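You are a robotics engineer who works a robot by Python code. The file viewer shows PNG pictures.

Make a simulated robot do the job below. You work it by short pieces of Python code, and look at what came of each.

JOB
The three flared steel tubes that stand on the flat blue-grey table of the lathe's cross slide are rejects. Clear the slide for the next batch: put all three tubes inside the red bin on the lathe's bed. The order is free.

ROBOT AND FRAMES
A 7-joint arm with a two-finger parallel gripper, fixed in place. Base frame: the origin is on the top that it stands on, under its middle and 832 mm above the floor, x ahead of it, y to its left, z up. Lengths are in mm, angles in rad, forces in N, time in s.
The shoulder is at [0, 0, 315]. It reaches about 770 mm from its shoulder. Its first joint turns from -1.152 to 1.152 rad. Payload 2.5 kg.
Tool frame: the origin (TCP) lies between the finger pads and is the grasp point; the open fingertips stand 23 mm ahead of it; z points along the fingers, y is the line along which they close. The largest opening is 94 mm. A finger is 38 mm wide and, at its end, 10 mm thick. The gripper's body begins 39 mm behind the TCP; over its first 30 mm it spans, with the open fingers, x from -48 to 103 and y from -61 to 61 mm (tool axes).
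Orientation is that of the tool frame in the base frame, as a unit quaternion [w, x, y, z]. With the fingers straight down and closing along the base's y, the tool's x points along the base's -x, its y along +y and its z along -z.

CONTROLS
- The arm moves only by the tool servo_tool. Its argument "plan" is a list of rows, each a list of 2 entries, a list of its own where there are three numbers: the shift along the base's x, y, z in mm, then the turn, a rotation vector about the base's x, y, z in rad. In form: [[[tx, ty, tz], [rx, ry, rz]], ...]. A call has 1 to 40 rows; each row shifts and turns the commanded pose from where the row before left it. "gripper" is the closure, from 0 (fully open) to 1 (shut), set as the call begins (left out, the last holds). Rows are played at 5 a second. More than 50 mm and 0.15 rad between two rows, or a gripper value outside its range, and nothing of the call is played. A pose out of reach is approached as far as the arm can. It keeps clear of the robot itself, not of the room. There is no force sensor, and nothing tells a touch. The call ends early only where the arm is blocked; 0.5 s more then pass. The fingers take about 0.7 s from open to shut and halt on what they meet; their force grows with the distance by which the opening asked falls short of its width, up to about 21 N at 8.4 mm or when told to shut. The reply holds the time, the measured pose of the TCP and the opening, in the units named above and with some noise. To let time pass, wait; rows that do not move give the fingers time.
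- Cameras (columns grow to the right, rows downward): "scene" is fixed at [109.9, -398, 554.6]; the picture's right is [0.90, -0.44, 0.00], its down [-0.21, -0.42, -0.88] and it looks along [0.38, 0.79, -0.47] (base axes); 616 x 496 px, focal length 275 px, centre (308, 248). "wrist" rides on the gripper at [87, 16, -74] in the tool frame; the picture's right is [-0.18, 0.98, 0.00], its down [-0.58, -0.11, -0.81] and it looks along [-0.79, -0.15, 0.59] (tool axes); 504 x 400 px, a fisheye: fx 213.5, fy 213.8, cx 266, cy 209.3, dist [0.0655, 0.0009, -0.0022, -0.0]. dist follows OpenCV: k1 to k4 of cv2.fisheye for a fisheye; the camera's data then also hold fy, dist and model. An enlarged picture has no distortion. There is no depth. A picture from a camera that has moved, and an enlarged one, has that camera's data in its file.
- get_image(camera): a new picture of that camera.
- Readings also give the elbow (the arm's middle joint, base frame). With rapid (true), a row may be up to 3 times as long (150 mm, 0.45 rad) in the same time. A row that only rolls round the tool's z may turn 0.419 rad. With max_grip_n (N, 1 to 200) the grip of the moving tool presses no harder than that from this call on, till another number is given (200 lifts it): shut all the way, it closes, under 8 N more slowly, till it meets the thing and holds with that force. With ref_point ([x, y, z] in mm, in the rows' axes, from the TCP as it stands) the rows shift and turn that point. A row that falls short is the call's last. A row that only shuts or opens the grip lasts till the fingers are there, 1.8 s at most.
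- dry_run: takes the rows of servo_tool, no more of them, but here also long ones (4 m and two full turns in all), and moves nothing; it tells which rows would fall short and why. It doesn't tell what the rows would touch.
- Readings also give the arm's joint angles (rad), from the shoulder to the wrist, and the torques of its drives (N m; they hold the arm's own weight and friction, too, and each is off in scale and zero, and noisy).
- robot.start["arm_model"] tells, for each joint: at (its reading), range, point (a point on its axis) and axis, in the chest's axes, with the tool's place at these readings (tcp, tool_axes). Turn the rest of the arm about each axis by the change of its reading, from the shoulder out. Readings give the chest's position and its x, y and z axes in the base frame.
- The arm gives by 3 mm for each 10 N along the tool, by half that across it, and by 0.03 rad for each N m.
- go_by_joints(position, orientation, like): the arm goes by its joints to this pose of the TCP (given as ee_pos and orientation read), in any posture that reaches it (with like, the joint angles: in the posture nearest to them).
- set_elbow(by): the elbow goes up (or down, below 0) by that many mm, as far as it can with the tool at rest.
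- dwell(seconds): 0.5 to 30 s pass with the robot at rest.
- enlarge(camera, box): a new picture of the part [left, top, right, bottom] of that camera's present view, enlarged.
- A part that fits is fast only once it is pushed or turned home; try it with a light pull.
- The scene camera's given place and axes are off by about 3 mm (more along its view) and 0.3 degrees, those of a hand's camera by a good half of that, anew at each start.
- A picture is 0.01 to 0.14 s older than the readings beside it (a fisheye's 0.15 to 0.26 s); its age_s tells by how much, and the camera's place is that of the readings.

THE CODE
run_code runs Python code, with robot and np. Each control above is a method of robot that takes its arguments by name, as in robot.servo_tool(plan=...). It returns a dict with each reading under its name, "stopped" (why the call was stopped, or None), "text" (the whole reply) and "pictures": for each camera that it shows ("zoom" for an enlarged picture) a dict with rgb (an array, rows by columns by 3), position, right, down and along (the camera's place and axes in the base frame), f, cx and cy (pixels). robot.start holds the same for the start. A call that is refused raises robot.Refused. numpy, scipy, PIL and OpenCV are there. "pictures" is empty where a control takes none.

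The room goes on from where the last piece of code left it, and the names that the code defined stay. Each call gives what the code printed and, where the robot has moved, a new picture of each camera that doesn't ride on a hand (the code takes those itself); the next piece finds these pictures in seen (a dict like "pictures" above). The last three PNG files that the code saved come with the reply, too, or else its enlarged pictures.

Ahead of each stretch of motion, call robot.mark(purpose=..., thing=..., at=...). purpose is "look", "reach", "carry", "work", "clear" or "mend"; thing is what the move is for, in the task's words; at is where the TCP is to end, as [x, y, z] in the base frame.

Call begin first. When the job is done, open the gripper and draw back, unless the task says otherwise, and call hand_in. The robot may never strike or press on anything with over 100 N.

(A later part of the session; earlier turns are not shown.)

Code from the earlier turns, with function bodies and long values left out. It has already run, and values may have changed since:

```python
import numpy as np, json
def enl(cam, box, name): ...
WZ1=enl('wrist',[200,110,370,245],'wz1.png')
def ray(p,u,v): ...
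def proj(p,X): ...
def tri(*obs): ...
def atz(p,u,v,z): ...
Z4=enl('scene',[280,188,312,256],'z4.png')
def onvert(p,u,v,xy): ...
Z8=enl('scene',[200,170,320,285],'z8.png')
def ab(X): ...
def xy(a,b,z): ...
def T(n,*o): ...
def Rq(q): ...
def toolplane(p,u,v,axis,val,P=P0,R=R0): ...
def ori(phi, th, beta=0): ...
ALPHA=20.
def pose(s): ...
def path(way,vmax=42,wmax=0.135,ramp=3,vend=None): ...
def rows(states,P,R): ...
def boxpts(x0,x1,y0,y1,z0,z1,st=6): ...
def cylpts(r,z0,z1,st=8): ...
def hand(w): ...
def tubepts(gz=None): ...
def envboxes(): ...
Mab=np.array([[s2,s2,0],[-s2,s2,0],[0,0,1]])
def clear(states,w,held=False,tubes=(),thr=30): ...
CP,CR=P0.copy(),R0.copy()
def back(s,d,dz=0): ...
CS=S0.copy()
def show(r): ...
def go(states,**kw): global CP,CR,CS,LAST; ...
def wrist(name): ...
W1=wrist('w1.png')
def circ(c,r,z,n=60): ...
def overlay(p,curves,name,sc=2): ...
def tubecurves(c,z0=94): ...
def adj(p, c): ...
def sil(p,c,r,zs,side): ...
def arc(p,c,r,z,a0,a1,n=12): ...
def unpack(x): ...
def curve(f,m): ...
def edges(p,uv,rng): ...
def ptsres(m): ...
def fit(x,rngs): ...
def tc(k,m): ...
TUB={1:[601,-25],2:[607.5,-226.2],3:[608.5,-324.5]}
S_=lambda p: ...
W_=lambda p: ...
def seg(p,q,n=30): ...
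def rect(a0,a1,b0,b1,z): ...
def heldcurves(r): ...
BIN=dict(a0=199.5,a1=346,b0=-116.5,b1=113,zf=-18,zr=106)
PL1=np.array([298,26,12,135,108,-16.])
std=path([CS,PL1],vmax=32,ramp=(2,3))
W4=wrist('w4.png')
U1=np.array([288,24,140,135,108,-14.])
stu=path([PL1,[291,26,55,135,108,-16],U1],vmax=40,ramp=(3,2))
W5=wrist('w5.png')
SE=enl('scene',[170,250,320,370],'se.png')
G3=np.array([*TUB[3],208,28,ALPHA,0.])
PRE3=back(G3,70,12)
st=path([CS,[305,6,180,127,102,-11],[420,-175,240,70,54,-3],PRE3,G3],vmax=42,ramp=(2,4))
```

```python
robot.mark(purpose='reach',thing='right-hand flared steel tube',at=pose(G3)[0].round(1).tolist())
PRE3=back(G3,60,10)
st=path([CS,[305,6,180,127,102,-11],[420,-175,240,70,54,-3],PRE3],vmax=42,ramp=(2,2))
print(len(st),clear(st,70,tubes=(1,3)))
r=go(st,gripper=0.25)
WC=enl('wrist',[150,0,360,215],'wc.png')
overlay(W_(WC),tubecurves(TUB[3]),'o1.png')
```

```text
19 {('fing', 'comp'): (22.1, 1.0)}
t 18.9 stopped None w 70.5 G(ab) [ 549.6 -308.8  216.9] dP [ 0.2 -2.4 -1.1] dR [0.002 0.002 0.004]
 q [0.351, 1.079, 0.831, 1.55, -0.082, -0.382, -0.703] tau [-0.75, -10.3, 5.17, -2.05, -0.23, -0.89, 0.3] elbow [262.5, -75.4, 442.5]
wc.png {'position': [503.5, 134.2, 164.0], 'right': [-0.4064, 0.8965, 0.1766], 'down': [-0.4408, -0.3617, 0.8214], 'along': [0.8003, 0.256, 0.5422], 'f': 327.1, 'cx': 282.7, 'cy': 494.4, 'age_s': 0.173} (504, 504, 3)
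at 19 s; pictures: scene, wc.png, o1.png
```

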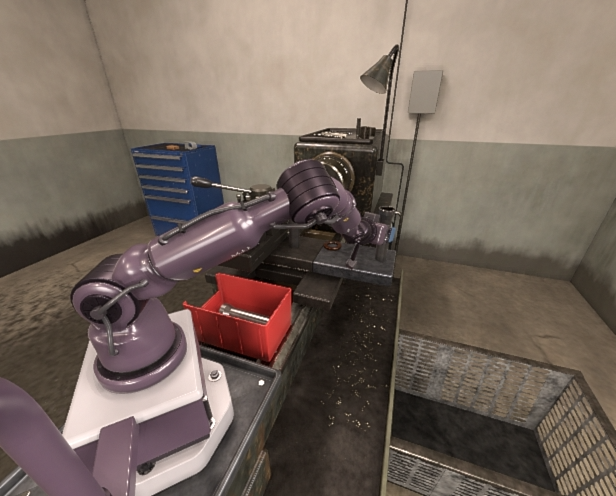

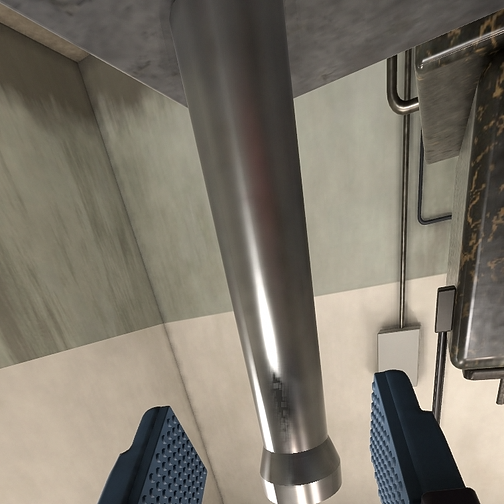

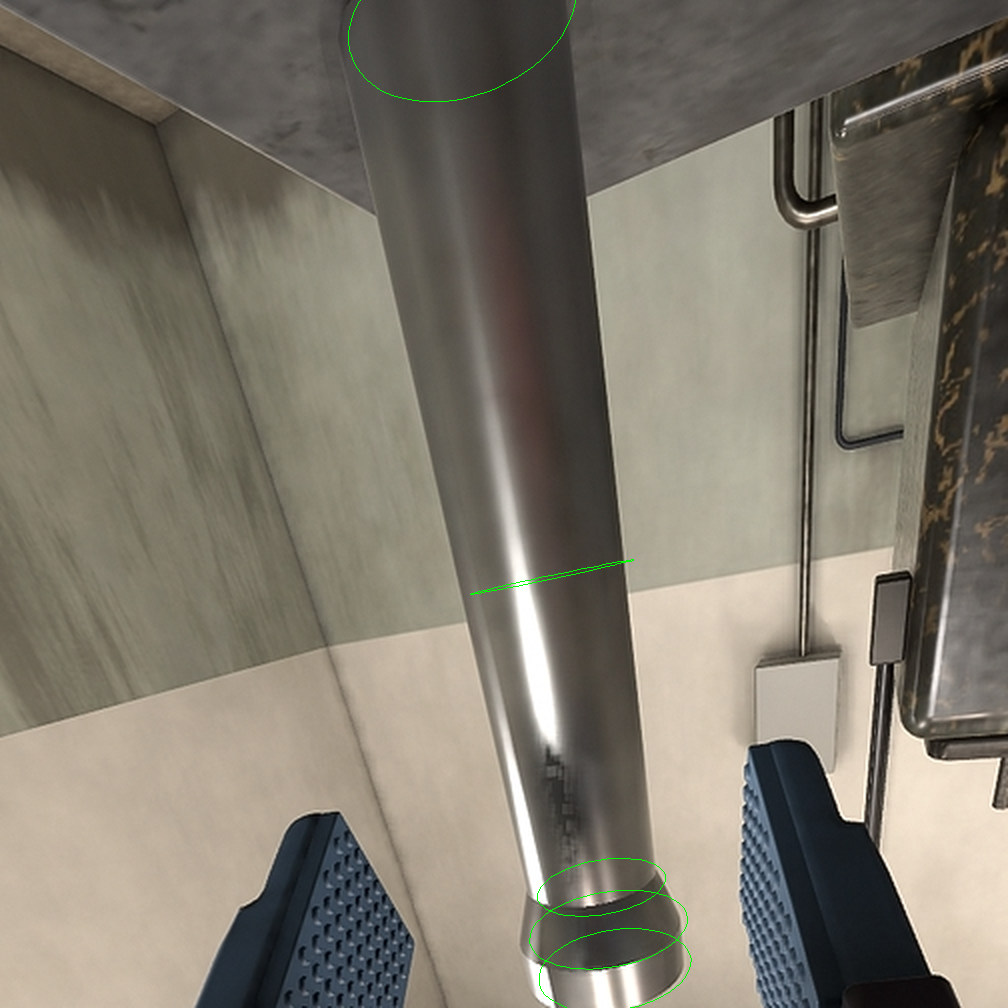

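```python
TUB[3]=[608,-325.8]
AHEAD=11.5
CS[:3]=ab(CP+AHEAD*CR[:,2])
G3=np.array([*TUB[3],208,28,ALPHA,0.])
r=go(path([CS,G3],vmax=28,ramp=(2,3)))
r=go([G3],gripper=1.0)
W6=wrist('w6.png')
LY=[(np.array([303,-88,0.]),np.array([302,88,5.]))]
def clearly(states,w,held):
    parts=hand(w);out={}
    if held: parts['tube']=tubepts()
    for s in states:
        p,R=pose(s)
        for pn,pts in parts.items():
            X=(pts@R.T+p)@Mab.T
            for j,(f,t) in enumerate(LY):
                u=(t-f)/np.linalg.norm(t-f);al=(X-f)@u;rr=np.linalg.norm(X-f-np.outer(al,u),axis=1)-np.interp(al,[148,161],[18,23])
                e=np.maximum(-al,al-175);dd=np.where(e>0,np.hypot(np.maximum(rr,0),e),rr).min()
                out[(pn,j)]=round(min(out.get((pn,j),99),float(dd)),1)
    return out
for a_,be in((250,16),(248,18),(247,20),(252,12)):
    PL2=np.array([a_,26,10,135,108,be]);sd=path([PL2+[0,0,118,0,0,0],PL2])
    print(a_,be,clear(sd,36,True,thr=15),clearly(sd,36,True),clear([PL2],45,thr=15),clearly([PL2],45,False))
```

```text
t 20.0 stopped None w 70.5 G(ab) [ 606.4 -326.8  206.2] dP [-0.4 -1.9 -1.7] dR [0.002 0.003 0.004]
 q [0.187, 1.204, 0.773, 1.213, -0.065, -0.236, -0.709] tau [-1.29, -11.79, 3.98, -2.49, -0.22, -0.79, 0.21] elbow [285.9, -32.9, 403.2]
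t 21.3 stopped None w 36.1 G(ab) [ 606.7 -326.7  206.3] dP [-0.3 -1.6 -1.7] dR [0.001 0.001 0.003]
 q [0.182, 1.201, 0.766, 1.215, -0.058, -0.241, -0.709] tau [-0.62, -11.52, 4.63, -2.33, -0.28, -0.81, 0.25] elbow [285.0, -32.0, 405.1]
250 16 {('fing', 'near'): (15.0, 4.0), ('body', 'near'): (8.5, 4.0), ('body', 'far'): (12.8, 3.7), ('fing', 'floor'): (4.1, 4.0), ('tube', 'floor'): (6.2, 4.0), ('body', 'lip'): (14.9, 4.0)} {('fing', 0): 1.9, ('body', 0): 10.3, ('cam', 0): 86.3, ('tube', 0): 6.2} {('fing', 'near'): (10.6, 0.0), ('fing', 'floor'): (2.9, 0.0), ('body', 'near'): (8.5, 0.0), ('body', 'far'): (12.8, 0.0), ('body', 'lip'): (14.9, 0.0)} {('fing', 0): -2.6, ('body', 0): 10.3, ('cam', 0): 86.3}
248 18 {('fing', 'near'): (12.7, 4.0), ('body', 'near'): (8.4, 4.0), ('body', 'far'): (11.7, 3.7), ('fing', 'floor'): (3.4, 4.0), ('tube', 'floor'): (6.3, 4.0), ('body', 'lip'): (14.4, 4.0)} {('fing', 0): 3.4, ('body', 0): 7.9, ('cam', 0): 85.1, ('tube', 0): 7.9} {('fing', 'near'): (8.4, 0.0), ('fing', 'floor'): (2.0, 0.0), ('body', 'near'): (8.4, 0.0), ('body', 'far'): (11.7, 0.0), ('body', 'lip'): (14.4, 0.0)} {('fing', 0): -1.1, ('body', 0): 7.9, ('cam', 0): 85.1}
247 20 {('fing', 'near'): (11.4, 0.3), ('body', 'near'): (9.3, 4.0), ('body', 'far'): (9.7, 4.0), ('fing', 'floor'): (2.6, 4.0), ('tube', 'floor'): (6.3, 4.0), ('body', 'lip'): (14.1, 4.0)} {('fing', 0): 4.0, ('body', 0): 5.8, ('cam', 0): 83.5, ('tube', 0): 8.8} {('fing', 'near'): (7.2, 0.0), ('fing', 'floor'): (1.1, 0.0), ('body', 'near'): (9.3, 0.0), ('body', 'far'): (9.7, 0.0), ('body', 'lip'): (14.1, 0.0)} {('fing', 0): -0.5, ('body', 0): 5.8, ('cam', 0): 83.5}
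252 12 {('body', 'near'): (6.9, 2.0), ('fing', 'floor'): (5.7, 4.0), ('tube', 'floor'): (6.1, 4.0)} {('fing', 0): 0.4, ('body', 0): 14.2, ('cam', 0): 89.1, ('tube', 0): 4.2} {('fing', 'near'): (13.2, 0.0), ('fing', 'floor'): (4.8, 0.0), ('body', 'near'): (6.9, 0.0)} {('fing', 0): -4.1, ('body', 0): 14.2, ('cam', 0): 89.1}
at 21 s; pictures: scene, w6.png
```

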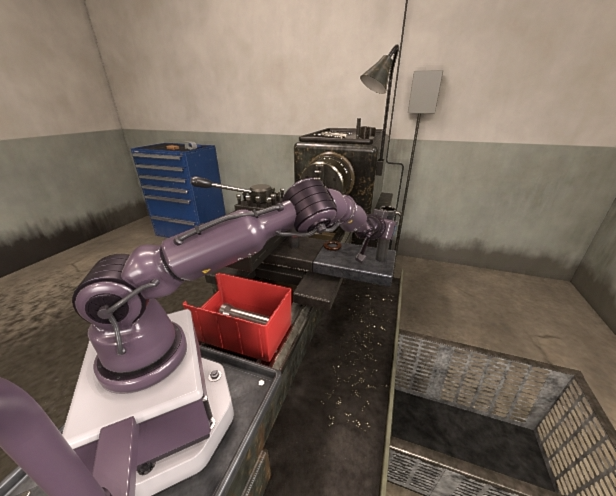

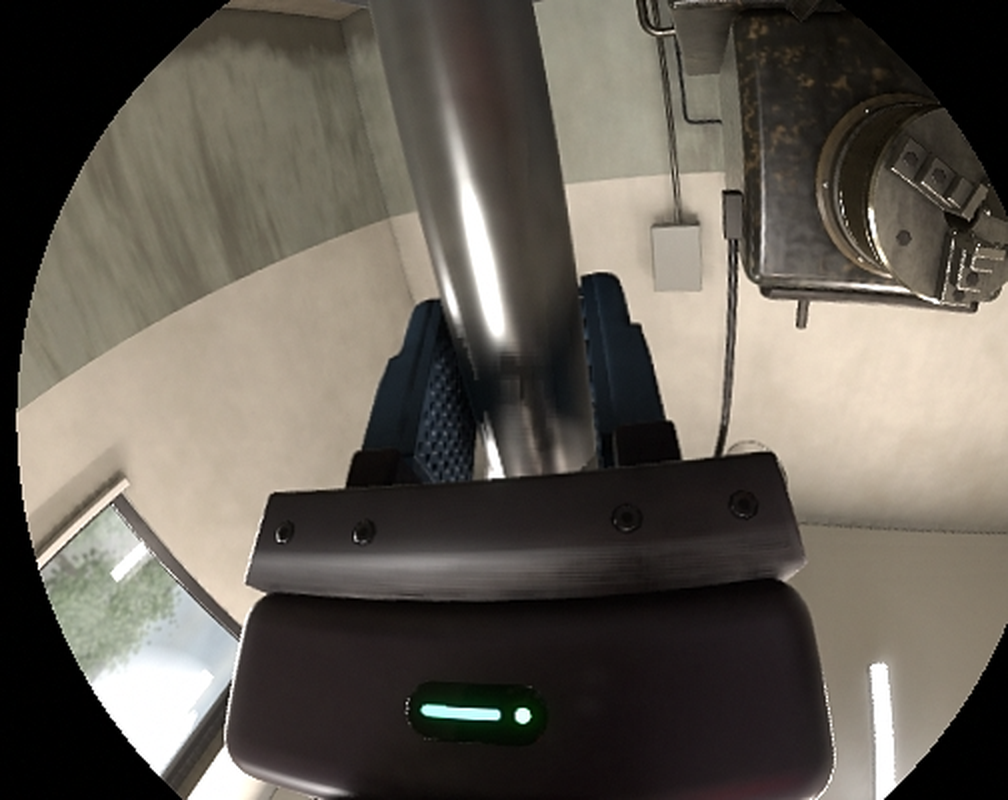

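```python
GZ=112.5
H2=np.array([248,25,130,135,109,18.]);PL2=np.array([248,25,11,135,108,18.])
stc=path([G3,G3+[-8,3,30,0,0,0],[420,-190,255,76,60,5],[270,8,178,129,104,16],H2],ramp=(3,3))
print(len(stc),clear(stc,36,True,tubes=(1,)))
d=robot.dry_run(plan=rows(np.vstack([stc,path([H2,PL2])]),CP,CR));print(d['text'])
if d.get('every row is in reach') is not None or 'every row' in d['text']:
    robot.mark(purpose='carry',thing='right-hand flared steel tube into the red bin',at=pose(PL2)[0].round(1).tolist())
    r=go(stc)
    W7=wrist('w7.png')
    SF=enl('scene',[170,220,320,370],'sf.png')
    B=BIN;cur=rect(B['a0'],B['a1'],B['b0'],B['b1'],106)+rect(B['a0']+3,B['a1']-3,B['b0']+3,B['b1']-3,-18)
    overlay(W_(W7),cur+[seg(*LY[0])],'o1.png')
```

```text
23 {('tube', 'table'): (13.8, 0.0), ('tube', 'back'): (25.5, 21.7), ('fing', 'near'): (20.7, 22.0), ('tube', 'near'): (28.1, 22.0)}
every row is in reach
t 26.3 stopped None w 35.7 G(ab) [245.7  23.5 129.4] dP [-0.5 -2.8 -0.5] dR [ 0.005  0.003 -0.001]
 q [-0.311, 0.724, 0.848, 2.238, -0.857, 1.066, -0.593] tau [-0.66, -7.25, 2.93, -0.37, 0.14, 0.73, 0.19] elbow [194.7, 81.3, 529.6]
sf.png {'position': [109.8, -398.0, 554.6], 'right': [0.8999, -0.4361, 0.0], 'down': [-0.2056, -0.4242, -0.8819], 'along': [0.3846, 0.7937, -0.4714], 'f': 908.0, 'cx': 516.3, 'cy': 92.6, 'age_s': 0.101} (496, 616, 3)
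at 26 s; pictures: scene, w7.png, sf.png, o1.png
```

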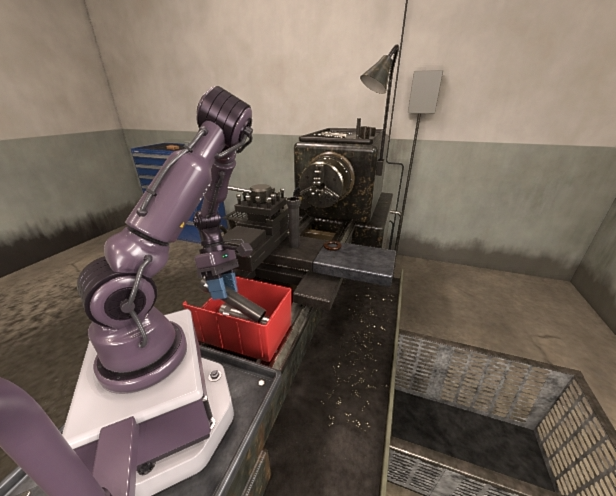

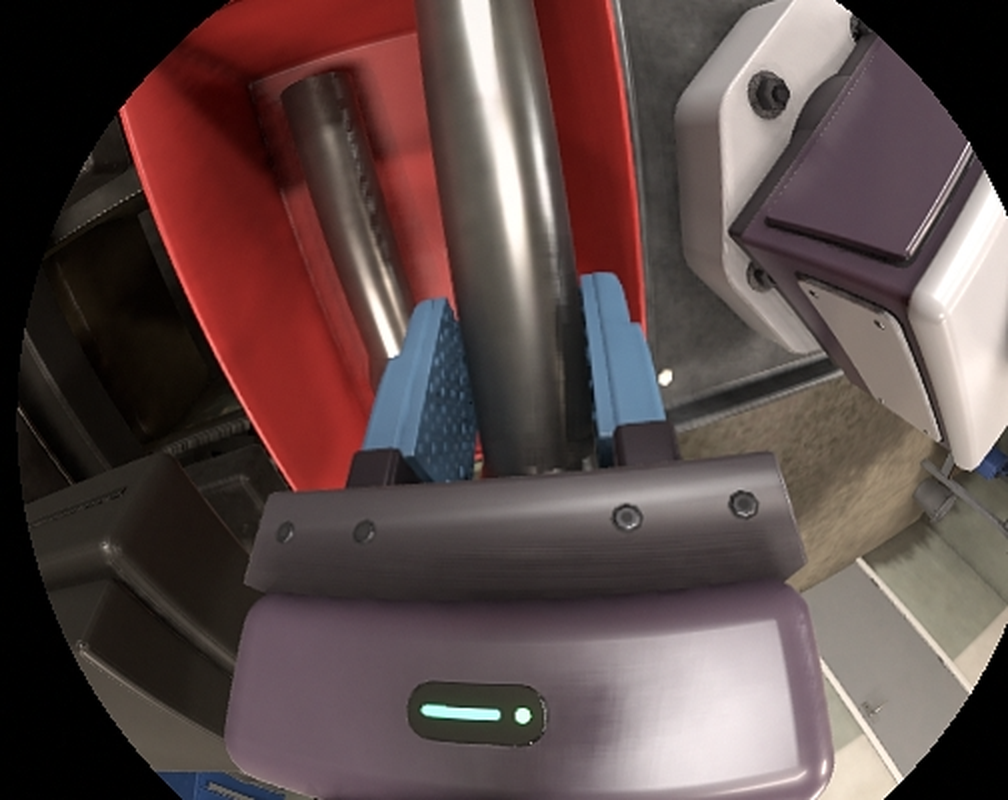

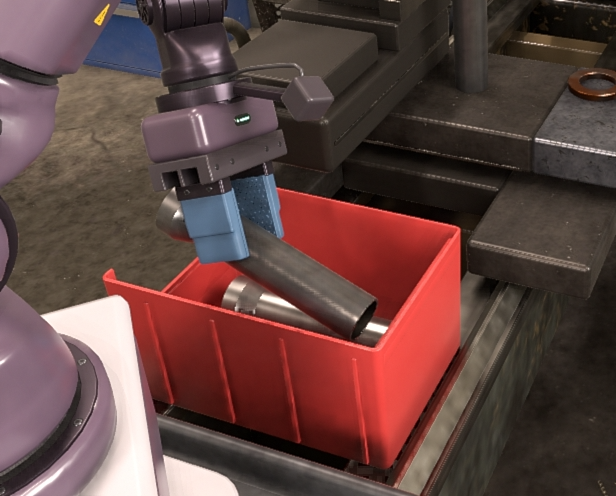

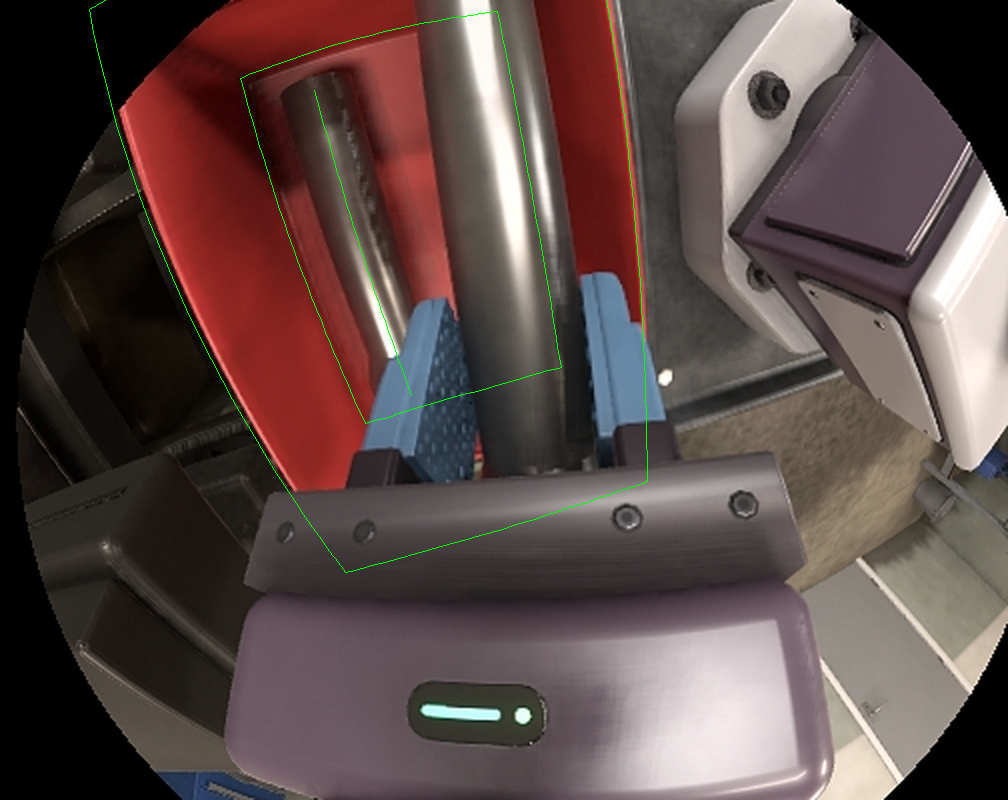

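```python
Pm=np.array(LAST['ee_pos']);Rm=Rq(LAST['orientation'])
SG=enl('scene',[200,270,275,335],'sg.png')
print('foot in tool',toolplane(S_(SF),365,317,1,0,Pm,Rm))
def heldc(P,R,al,gz,ah):
    t=np.linspace(0,2*np.pi,40);out=[]
    for rr,z in((18,-gz),(18,-gz*.75),(18,-gz/2),(18,-gz/4),(18,0),(18,148-gz),(23,161-gz),(23,175-gz)):
        c=np.stack([rr*np.cos(t),rr*np.sin(t),z+0*t],1)@ori(0,al)+[0,0,ah];out.append(c@R.T+P)
    return out
f=toolplane(S_(SF),365,317,1,0,Pm,Rm)
al=np.degrees(np.arctan2(f[2]-13,f[0]));gz=np.hypot(f[2]-13,f[0]);print(al,gz, 'foot ab',ab(Pm+Rm@f))
overlay(S_(SG),heldc(Pm,Rm,al,gz,13),'o1.png');overlay(W_(W7),heldc(Pm,Rm,al,gz,13),'o2.png')
```

```text
sg.png {'position': [109.8, -398.0, 554.6], 'right': [0.8999, -0.4361, 0.0], 'down': [-0.2056, -0.4242, -0.8819], 'along': [0.3846, 0.7937, -0.4714], 'f': 2095.4, 'cx': 846.0, 'cy': -167.9, 'age_s': 0.101} (496, 616, 3)
foot in tool [94.   0.  79.4]
35.23673303078894 115.08674988894248 foot ab [235.3 -87.3  96.8]
at 26 s; pictures: sg.png, o1.png, o2.png
```

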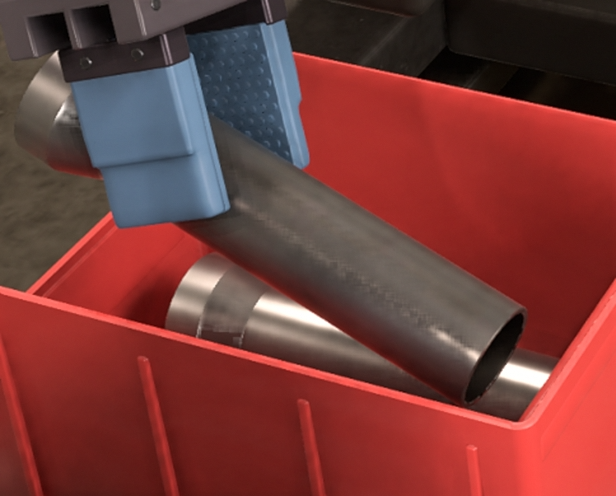

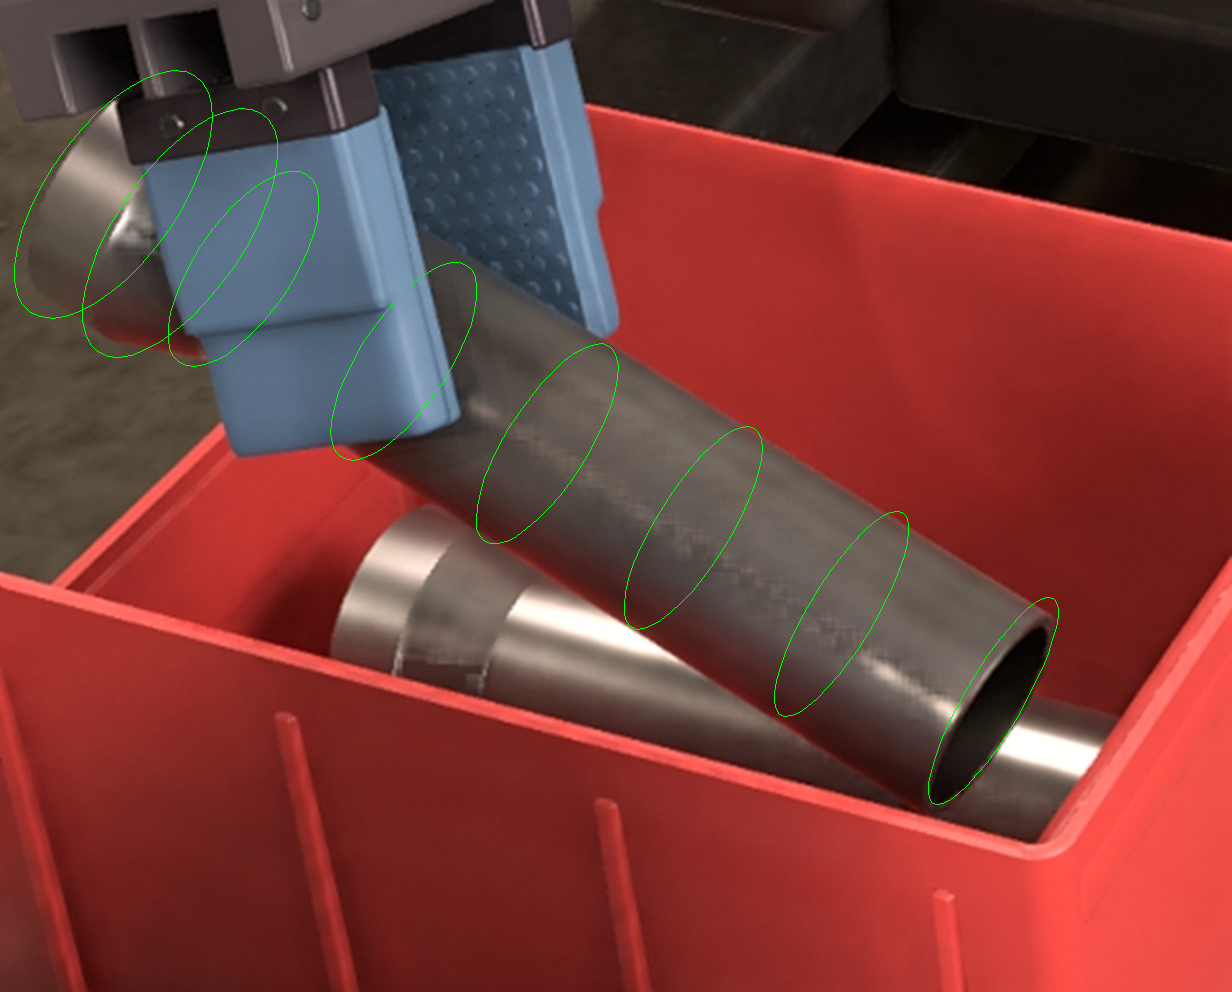

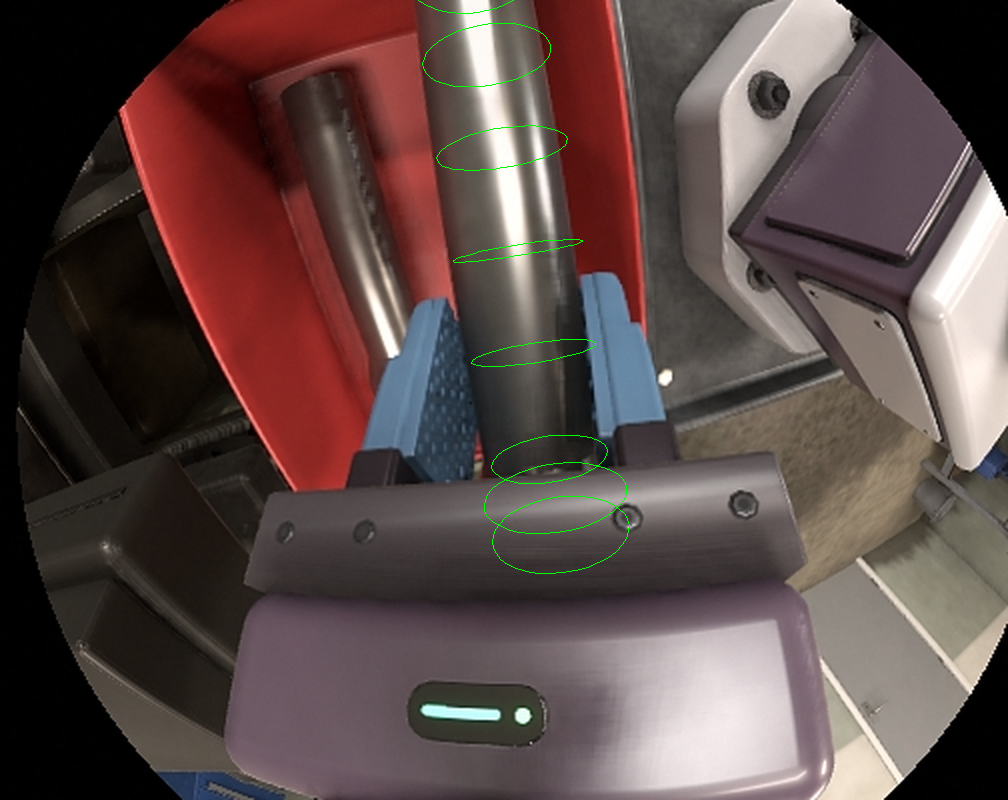

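```python
PL2=np.array([249.5,25,11,135,112,18.])
std=path([CS,[249.5,25,45,135,112,18],PL2],vmax=26,ramp=(2,4));print(np.round(std[:,2]),clear(std,36,False,thr=16),clearly(std,36,False))
r=go(std)
W8=wrist('w8.png')
SH=enl('scene',[170,250,320,370],'sh.png')
```

```text
[118.  94.  71.  47.  29.  17.  11.] {('fing', 'near'): (13.1, 0.3), ('body', 'near'): (8.9, 2.7), ('body', 'far'): (10.5, 6.0), ('fing', 'floor'): (3.4, 6.0), ('body', 'lip'): (10.9, 6.0)} {('fing', 0): 2.3, ('body', 0): 5.7, ('cam', 0): 88.5}
t 28.2 stopped None w 35.1 G(ab) [247.4  23.9  11.8] dP [-0.7 -2.2  0.8] dR [-0.006 -0.007 -0.007]
 q [-0.539, 1.089, 0.578, 2.101, -1.161, 0.949, -0.339] tau [-0.61, -8.06, 3.1, 0.51, -0.15, 0.15, 0.0] elbow [226.6, 154.1, 433.0]
sh.png {'position': [109.8, -398.0, 554.6], 'right': [0.8999, -0.4361, 0.0], 'down': [-0.2055, -0.4242, -0.8819], 'along': [0.3846, 0.7937, -0.4714], 'f': 1127.7, 'cx': 566.7, 'cy': -6.6, 'age_s': 0.091} (496, 616, 3)
at 29 s; pictures: scene, w8.png, sh.png
```

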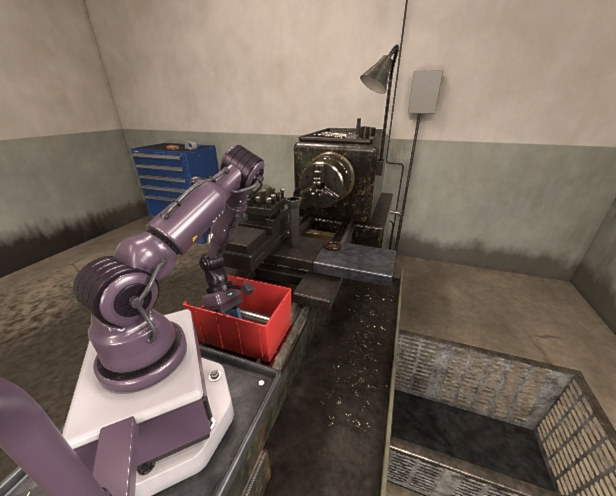

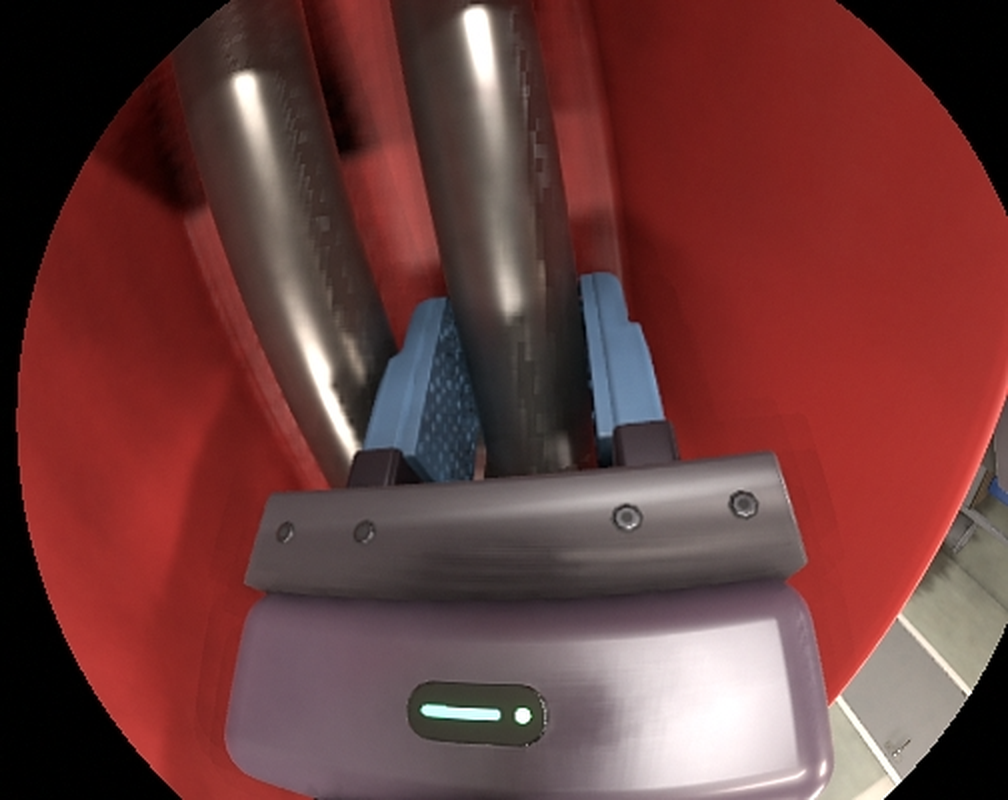

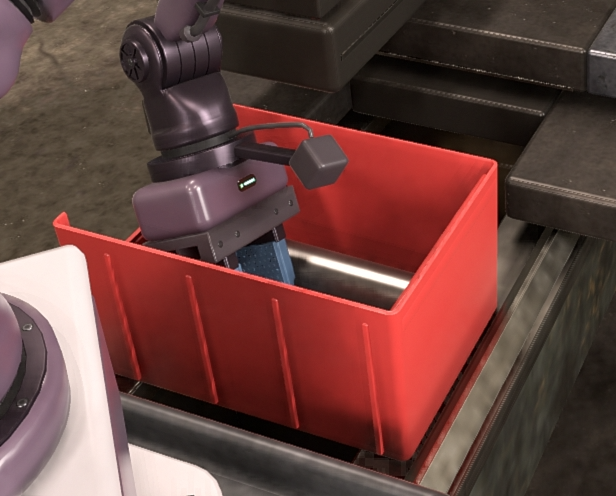

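```python
U2=np.array([258,22,142,135,108,14.])
stu=path([PL2,[253,25,58,135,111,17],U2],vmax=40,ramp=(3,2));print(len(stu),clear(stu,47,thr=16),clearly(stu,47,False))
robot.mark(purpose='clear',thing='right-hand flared steel tube',at=pose(U2)[0].round(1).tolist())
r=go([PL2],gripper=0.51)
r=go(stu)
W9=wrist('w9.png')
SI=enl('scene',[170,250,320,370],'si.png')
WD=enl('wrist',[0,100,160,300],'wd.png')
```

```text
5 {('fing', 'near'): (9.7, 0.0), ('fing', 'floor'): (14.4, 0.0), ('body', 'near'): (9.8, 0.0), ('body', 'far'): (10.9, 0.0)} {('fing', 0): 0.7, ('body', 0): 18.4, ('cam', 0): 99}
t 29.1 stopped None w 46.3 G(ab) [250.2  23.4  11.1] dP [ 1.7 -0.6  0.1] dR [-0.003  0.004 -0.   ]
 q [-0.534, 1.091, 0.578, 2.101, -1.166, 0.944, -0.353] tau [-0.71, -7.91, 2.69, 1.37, -0.04, 0.39, 0.21] elbow [229.6, 154.2, 433.2]
t 30.6 stopped None w 46.3 G(ab) [255.1  19.5 142.2] dP [-0.2 -3.8  0.2] dR [-0.003  0.002  0.002]
 q [-0.278, 0.653, 0.864, 2.25, -0.85, 1.03, -0.614] tau [-1.65, -5.49, 2.16, -0.88, -0.03, 0.51, 0.2] elbow [183.6, 73.9, 542.0]
si.png {'position': [109.8, -398.0, 554.6], 'right': [0.8999, -0.4361, 0.0], 'down': [-0.2056, -0.4242, -0.8819], 'along': [0.3846, 0.7937, -0.4714], 'f': 1127.7, 'cx': 566.7, 'cy': -6.6, 'age_s': 0.079} (496, 616, 3)
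wd.png {'position': [215.6, 163.8, 251.3], 'right': [-0.8055, -0.5624, 0.1872], 'down': [-0.3919, 0.7423, 0.5435], 'along': [-0.4445, 0.3644, -0.8183], 'f': 117.5, 'cx': 251.8, 'cy': 251.8, 'age_s': 0.191} (504, 504, 3)
at 31 s; pictures: scene, w9.png, si.png, wd.png
```

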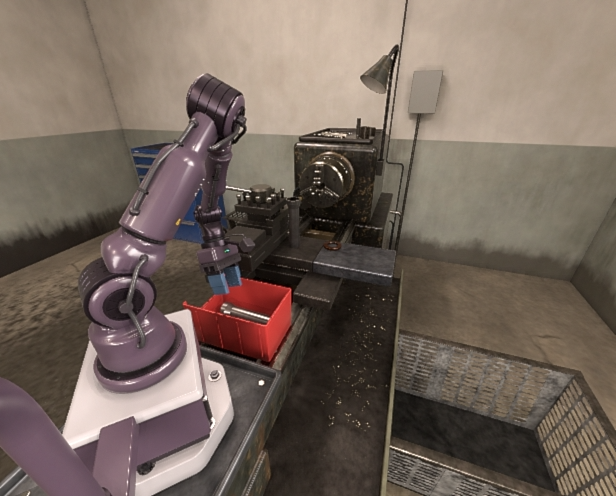

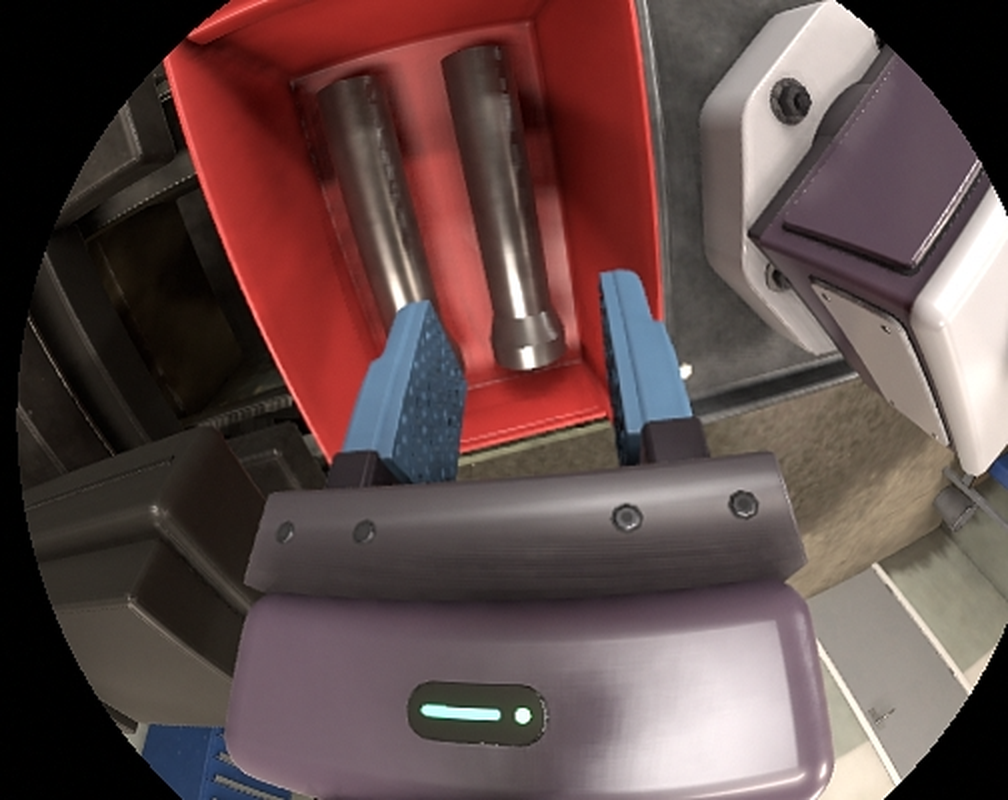

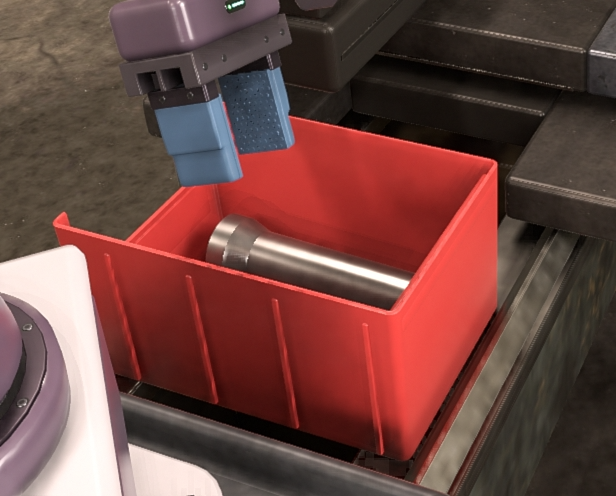

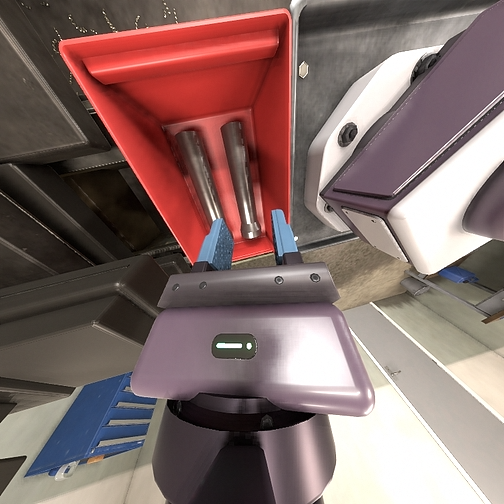

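```python
print('t2 foot',ab(atz(W_(W9),173,46,0)),'mid',ab(atz(W_(W9),203,145,3)),'| t3 foot',ab(atz(W_(W9),236,30,0)),'flare',ab(atz(W_(W9),265,172,5)))
T('up nr',(S_(Z4),123,158),(W_(WZ1),368,234))
T('low nr',(S_(Z4),135,290),(W_(WZ1),344,148))
T('bar nr',(S_(Z4),139,236),(W_(WZ1),360,186))
T('comp nr',(S_(Z8),268,375),(W_(W9),77,256))
T('plate nr',(S_(Z8),254,326),(W_(W9),66,301))
print('up fr',ab(atz(S_(Z4),243,68,255)),'bar far',ab(atz(S_(Z4),250,150,222)))
SJ=enl('scene',[255,185,320,255],'sj.png')
WE=enl('wrist',[0,150,140,330],'we.png')
```

```text
t2 foot [309.2 -87.3   0. ] mid [306.7  27.3   3. ] | t3 foot [242.3 -87.8   0. ] flare [242.  80.   5.]
up nr [359.4 396.9 247.9] ab [534.8  26.5 247.9] [0.2, 0.2]
low nr [360.4 396.8 184.7] ab [535.4  25.7 184.7] [0.2, 0.2]
bar nr [365.4 400.7 208.7] ab [541.7  25.  208.7] [0.0, 0.0]
comp nr [262.5 321.7 137.6] ab [413.1  41.9 137.6] [0.8, 0.8]
plate nr [269.8 385.2 145.6] ab [463.2  81.6 145.6] [1.0, 1.0]
up fr [646.8  17.7 255. ] bar far [626.5   6.8 222. ]
sj.png {'position': [109.8, -398.0, 554.6], 'right': [0.8999, -0.4361, 0.0], 'down': [-0.2056, -0.4242, -0.8819], 'along': [0.3846, 0.7937, -0.4714], 'f': 1945.8, 'cx': 453.3, 'cy': 446.4, 'age_s': 0.079} (496, 616, 3)
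we.png {'position': [215.6, 163.8, 251.3], 'right': [-0.8055, -0.5624, 0.1872], 'down': [-0.3919, 0.7423, 0.5435], 'along': [-0.4445, 0.3644, -0.8183], 'f': 117.5, 'cx': 251.8, 'cy': 251.8, 'age_s': 0.191} (504, 504, 3)
at 31 s; pictures: sj.png, we.png
```

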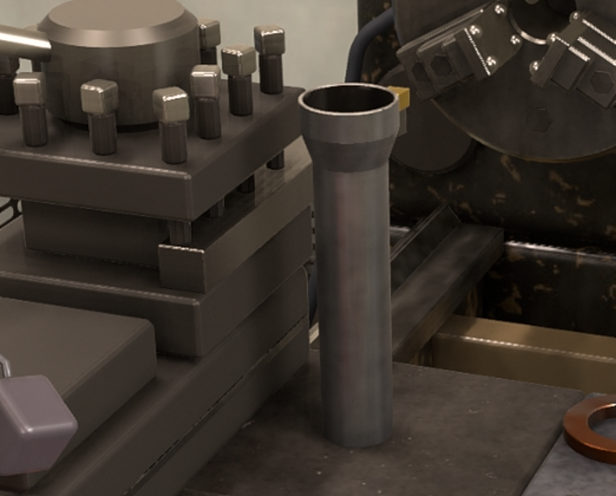

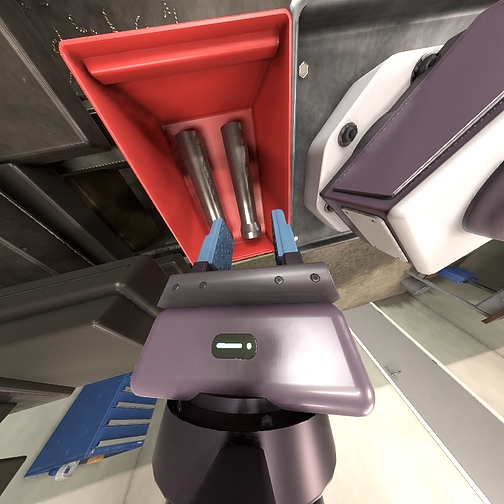

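```python
AHEAD=8.0
CS[:3]=ab(CP+AHEAD*CR[:,2])
_env=envboxes
def envboxes():
    e=_env();e['post']=(525,660,21,155,94,252);e['comp']=(378,660,18,160,94,168);e['ring']=(612,672,-185,-125,94,105)
    e['ledge']=(BIN['a0']+8,BIN['a1']-8,BIN['b0'],BIN['b0']+18,70,100);return e
T('insert',(S_(SJ),400,97),(W_(W1),476,102.5))
GZ=104.
G1=np.array([*TUB[1],199,100,ALPHA,0.]);PRE1=back(G1,58,10)
st=path([CS,[285,5,180,131,98,11],[430,-65,222,113,52,3],PRE1],vmax=42,ramp=(2,2))
st2=path([PRE1,G1],vmax=28,ramp=(2,3))
print(len(st),clear(st,54,tubes=(1,)));print(clear(st2,54,tubes=(1,)))
print(np.round(st))
print(robot.dry_run(plan=rows(np.vstack([st,st2]),CP,CR))['text'])
```

```text
insert [535.2 564.  208.5] ab [777.3  20.4 208.5] [2.6, 2.6]
14 {('fing', 1): (27.8, 12.7)}
{('fing', 1): (9.0, 1.3), ('cam', 'table'): (21.5, 3.0), ('fing', 'post'): (7.9, 3.0), ('fing', 'bolts'): (11.9, 3.0), ('body', 1): (11.4, 3.0), ('fing', 'comp'): (17.5, 3.0)}
[[267.  17. 158. 134. 105.  13.]
 [284.   6. 179. 131.  98.  11.]
 [302.  -6. 190. 129.  92.  10.]
 [321. -18. 199. 126.  85.   8.]
 [341. -31. 207. 123.  79.   7.]
 [362. -43. 213. 121.  72.   6.]
 [385. -53. 218. 118.  65.   5.]
 [408. -61. 221. 115.  58.   4.]
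 [433. -65. 222. 113.  51.   3.]
 [459. -68. 221. 110.  44.   2.]
 [488. -70. 220. 107.  37.   1.]
 [519. -72. 217. 104.  30.   1.]
 [551. -72. 212. 101.  24.   0.]
 [568. -73. 209. 100.  20.  -0.]]
every row is in reach
at 31 s; pictures: scene
```

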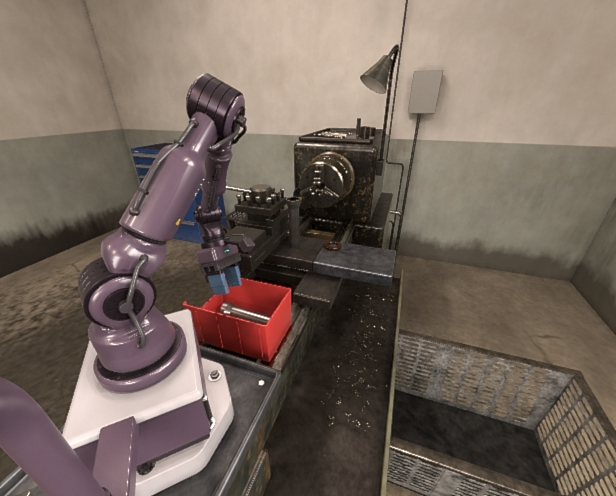

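```python
st=path([CS,[285,3,180,131,98,11],[450,-88,222,111,46,3],PRE1],vmax=42,ramp=(2,3))
print(len(st),clear(st,55,tubes=(1,)))
robot.mark(purpose='reach',thing='last flared steel tube, by the tool post',at=pose(G1)[0].round(1).tolist())
r=go(st,gripper=0.42)
WF=enl('wrist',[150,0,380,230],'wf.png')
post=rect(535,660,25,155,248)[0:1]+[seg((535,25,z),(660,25,z)) for z in(185,209,248)]+[seg((535,25,94),(535,25,248))]
overlay(W_(WF),tubecurves(TUB[1])+post,'o1.png')
```

```text
15 {('fing', 1): (28.4, 14.0)}
t 34.0 stopped None w 54.3 G(ab) [566.6 -71.8 208.2] dP [-1.3 -0.3 -0.8] dR [-0.001  0.003 -0.001]
 q [0.248, 1.496, 1.318, 1.267, -0.136, 0.733, -1.504] tau [-0.82, -10.26, 6.45, 1.19, 0.49, -0.14, 0.2] elbow [296.6, -50.2, 330.1]
wf.png {'position': [452.0, 240.3, 155.2], 'right': [-0.9784, -0.108, 0.1759], 'down': [0.2065, -0.5281, 0.8237], 'along': [0.0039, 0.8423, 0.5391], 'f': 303.7, 'cx': 254.7, 'cy': 465.4, 'age_s': 0.204} (504, 504, 3)
at 34 s; pictures: scene, wf.png, o1.png
```

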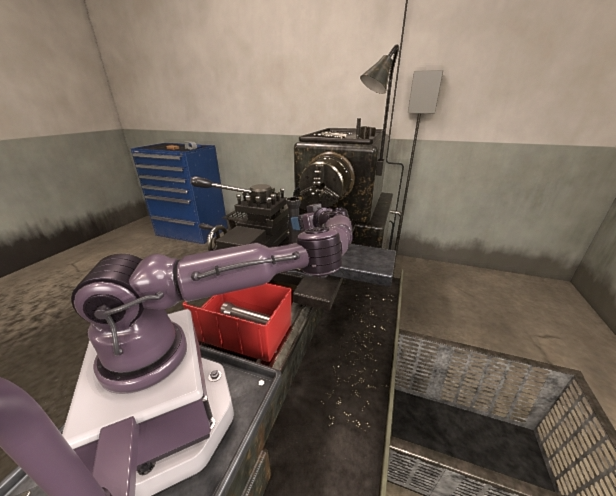

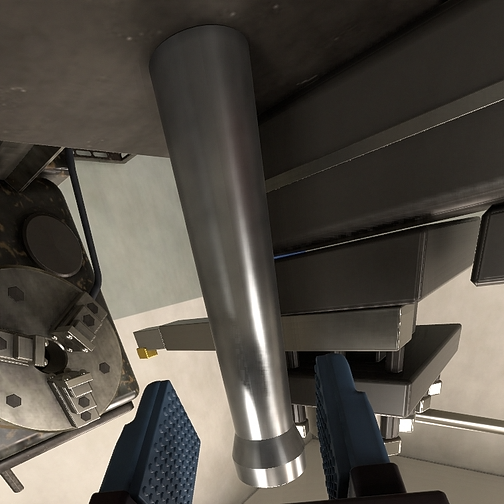

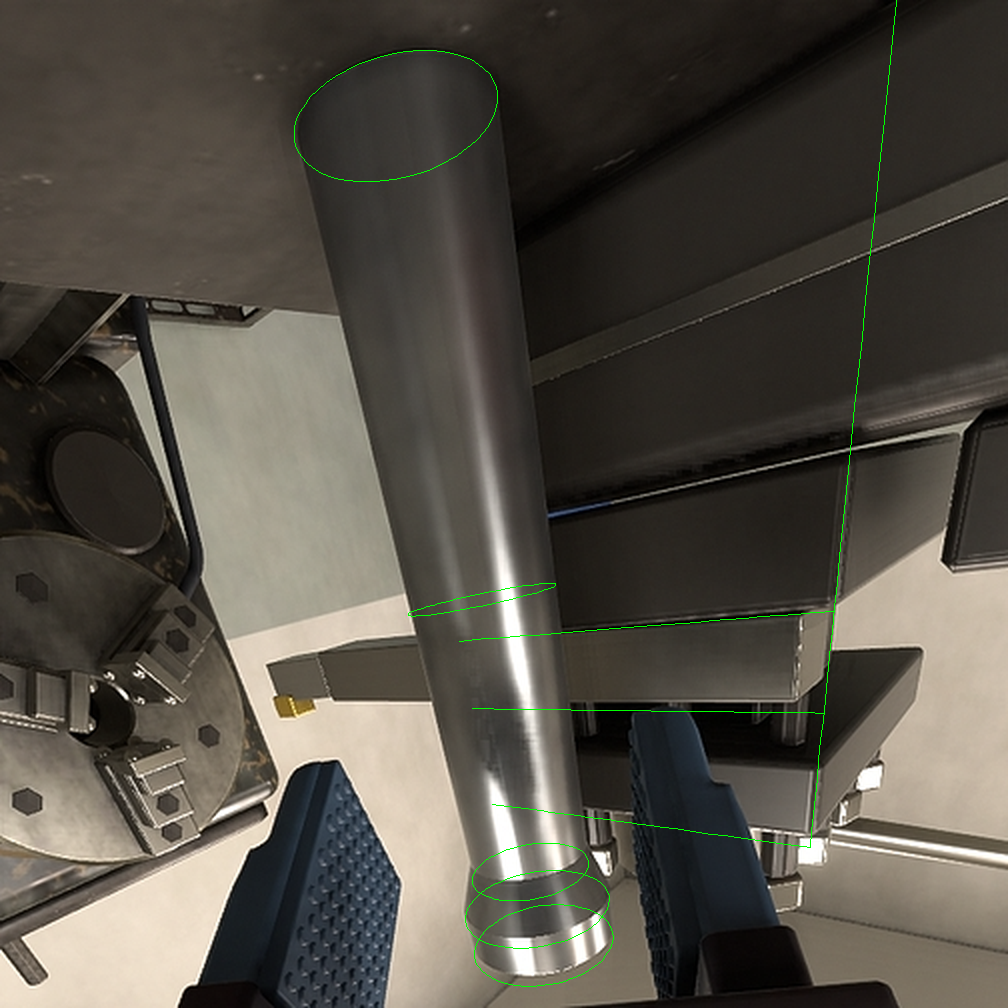

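```python
TUB[1]=[602,-24.5]
G1=np.array([TUB[1][0]+0.6,TUB[1][1]-0.6,199,100,ALPHA,0.])
r=go(path([CS,G1],vmax=26,ramp=(2,3)))
r=go([G1],gripper=1.0)
W10=wrist('w10.png')
LY=[(np.array([309,-87,0.]),np.array([306,88,5.])),(np.array([242.3,-88,0.]),np.array([242,86,5.]))]
H3=np.array([276,18,132,135,106,0.]);PL3=np.array([276,18,42,135,104,0.])
stc=path([G1,G1+[-7,-10,26,0,0,0],[520,-72,243,106,34,0],[400,-48,236,119,68,0],[298,6,180,131,100,0],H3],ramp=(3,3))
print(len(stc),clear(stc,36,True));print(np.round(stc))
sd=path([H3,PL3]);print(clear(sd,36,True),clearly(sd,36,True),clearly([PL3],47,False))
print(robot.dry_run(plan=rows(np.vstack([stc,sd]),CP,CR))['text'])
```

```text
t 35.2 stopped None w 54.3 G(ab) [600.9 -25.3 198.5] dP [-1.1 -1.4 -0.4] dR [-0.003  0.003 -0.001]
 q [0.087, 1.524, 1.306, 1.159, -0.134, 0.679, -1.487] tau [-0.44, -11.27, 6.18, 0.87, 0.53, -0.15, 0.24] elbow [302.6, 0.4, 323.2]
t 36.2 stopped None w 35.7 G(ab) [600.3 -26.2 196.9] dP [-0.9 -2.4 -2.1] dR [ 0.    -0.002  0.001]
 q [0.089, 1.529, 1.311, 1.159, -0.134, 0.677, -1.494] tau [-1.21, -10.87, 6.21, 0.53, 0.55, -0.01, 0.24] elbow [304.1, -0.4, 317.8]
16 {('fing', 'post'): (17.0, 0.0), ('fing', 'bolts'): (21.0, 0.0), ('tube', 'comp'): (29.0, 0.0), ('tube', 'post'): (29.1, 0.0), ('tube', 'table'): (12.7, 0.0), ('tube', 'ledge'): (15.6, 15.0), ('tube', 'back'): (27.7, 14.7)}
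[[601. -29. 212. 100.  20.   0.]
 [588. -41. 230. 100.  21.   0.]
 [555. -61. 239. 103.  27.   0.]
 [522. -72. 243. 106.  33.   0.]
 [494. -71. 243. 109.  40.   0.]
 [469. -67. 242. 111.  47.   0.]
 [445. -62. 240. 114.  54.   0.]
 [423. -55. 238. 116.  61.   0.]
 [400. -48. 236. 119.  68.   0.]
 [377. -39. 231. 121.  75.   0.]
 [356. -28. 223. 124.  82.   0.]
 [334. -15. 211. 126.  89.   0.]
 [312.  -2. 194. 129.  96.   0.]
 [290.  10. 168. 132. 102.   0.]
 [280.  16. 144. 134. 105.   0.]
 [276.  18. 132. 135. 106.   0.]]
{('tube', 'back'): (25.2, 4.0), ('tube', 'ledge'): (11.3, 2.3), ('body', 'far'): (15.0, 4.0), ('body', 'near'): (21.5, 2.3), ('tube', 'lip'): (16.0, 4.0)} {('fing', 0): 1.6, ('fing', 1): 2.3, ('body', 0): 55.2, ('body', 1): 55.5, ('cam', 0): 99, ('cam', 1): 99, ('tube', 0): 7.0, ('tube', 1): 9.4} {('fing', 0): 1.4, ('fing', 1): 1.4, ('body', 0): 55.2, ('body', 1): 55.5, ('cam', 0): 99, ('cam', 1): 99}
every row is in reach
at 36 s; pictures: scene, w10.png
```

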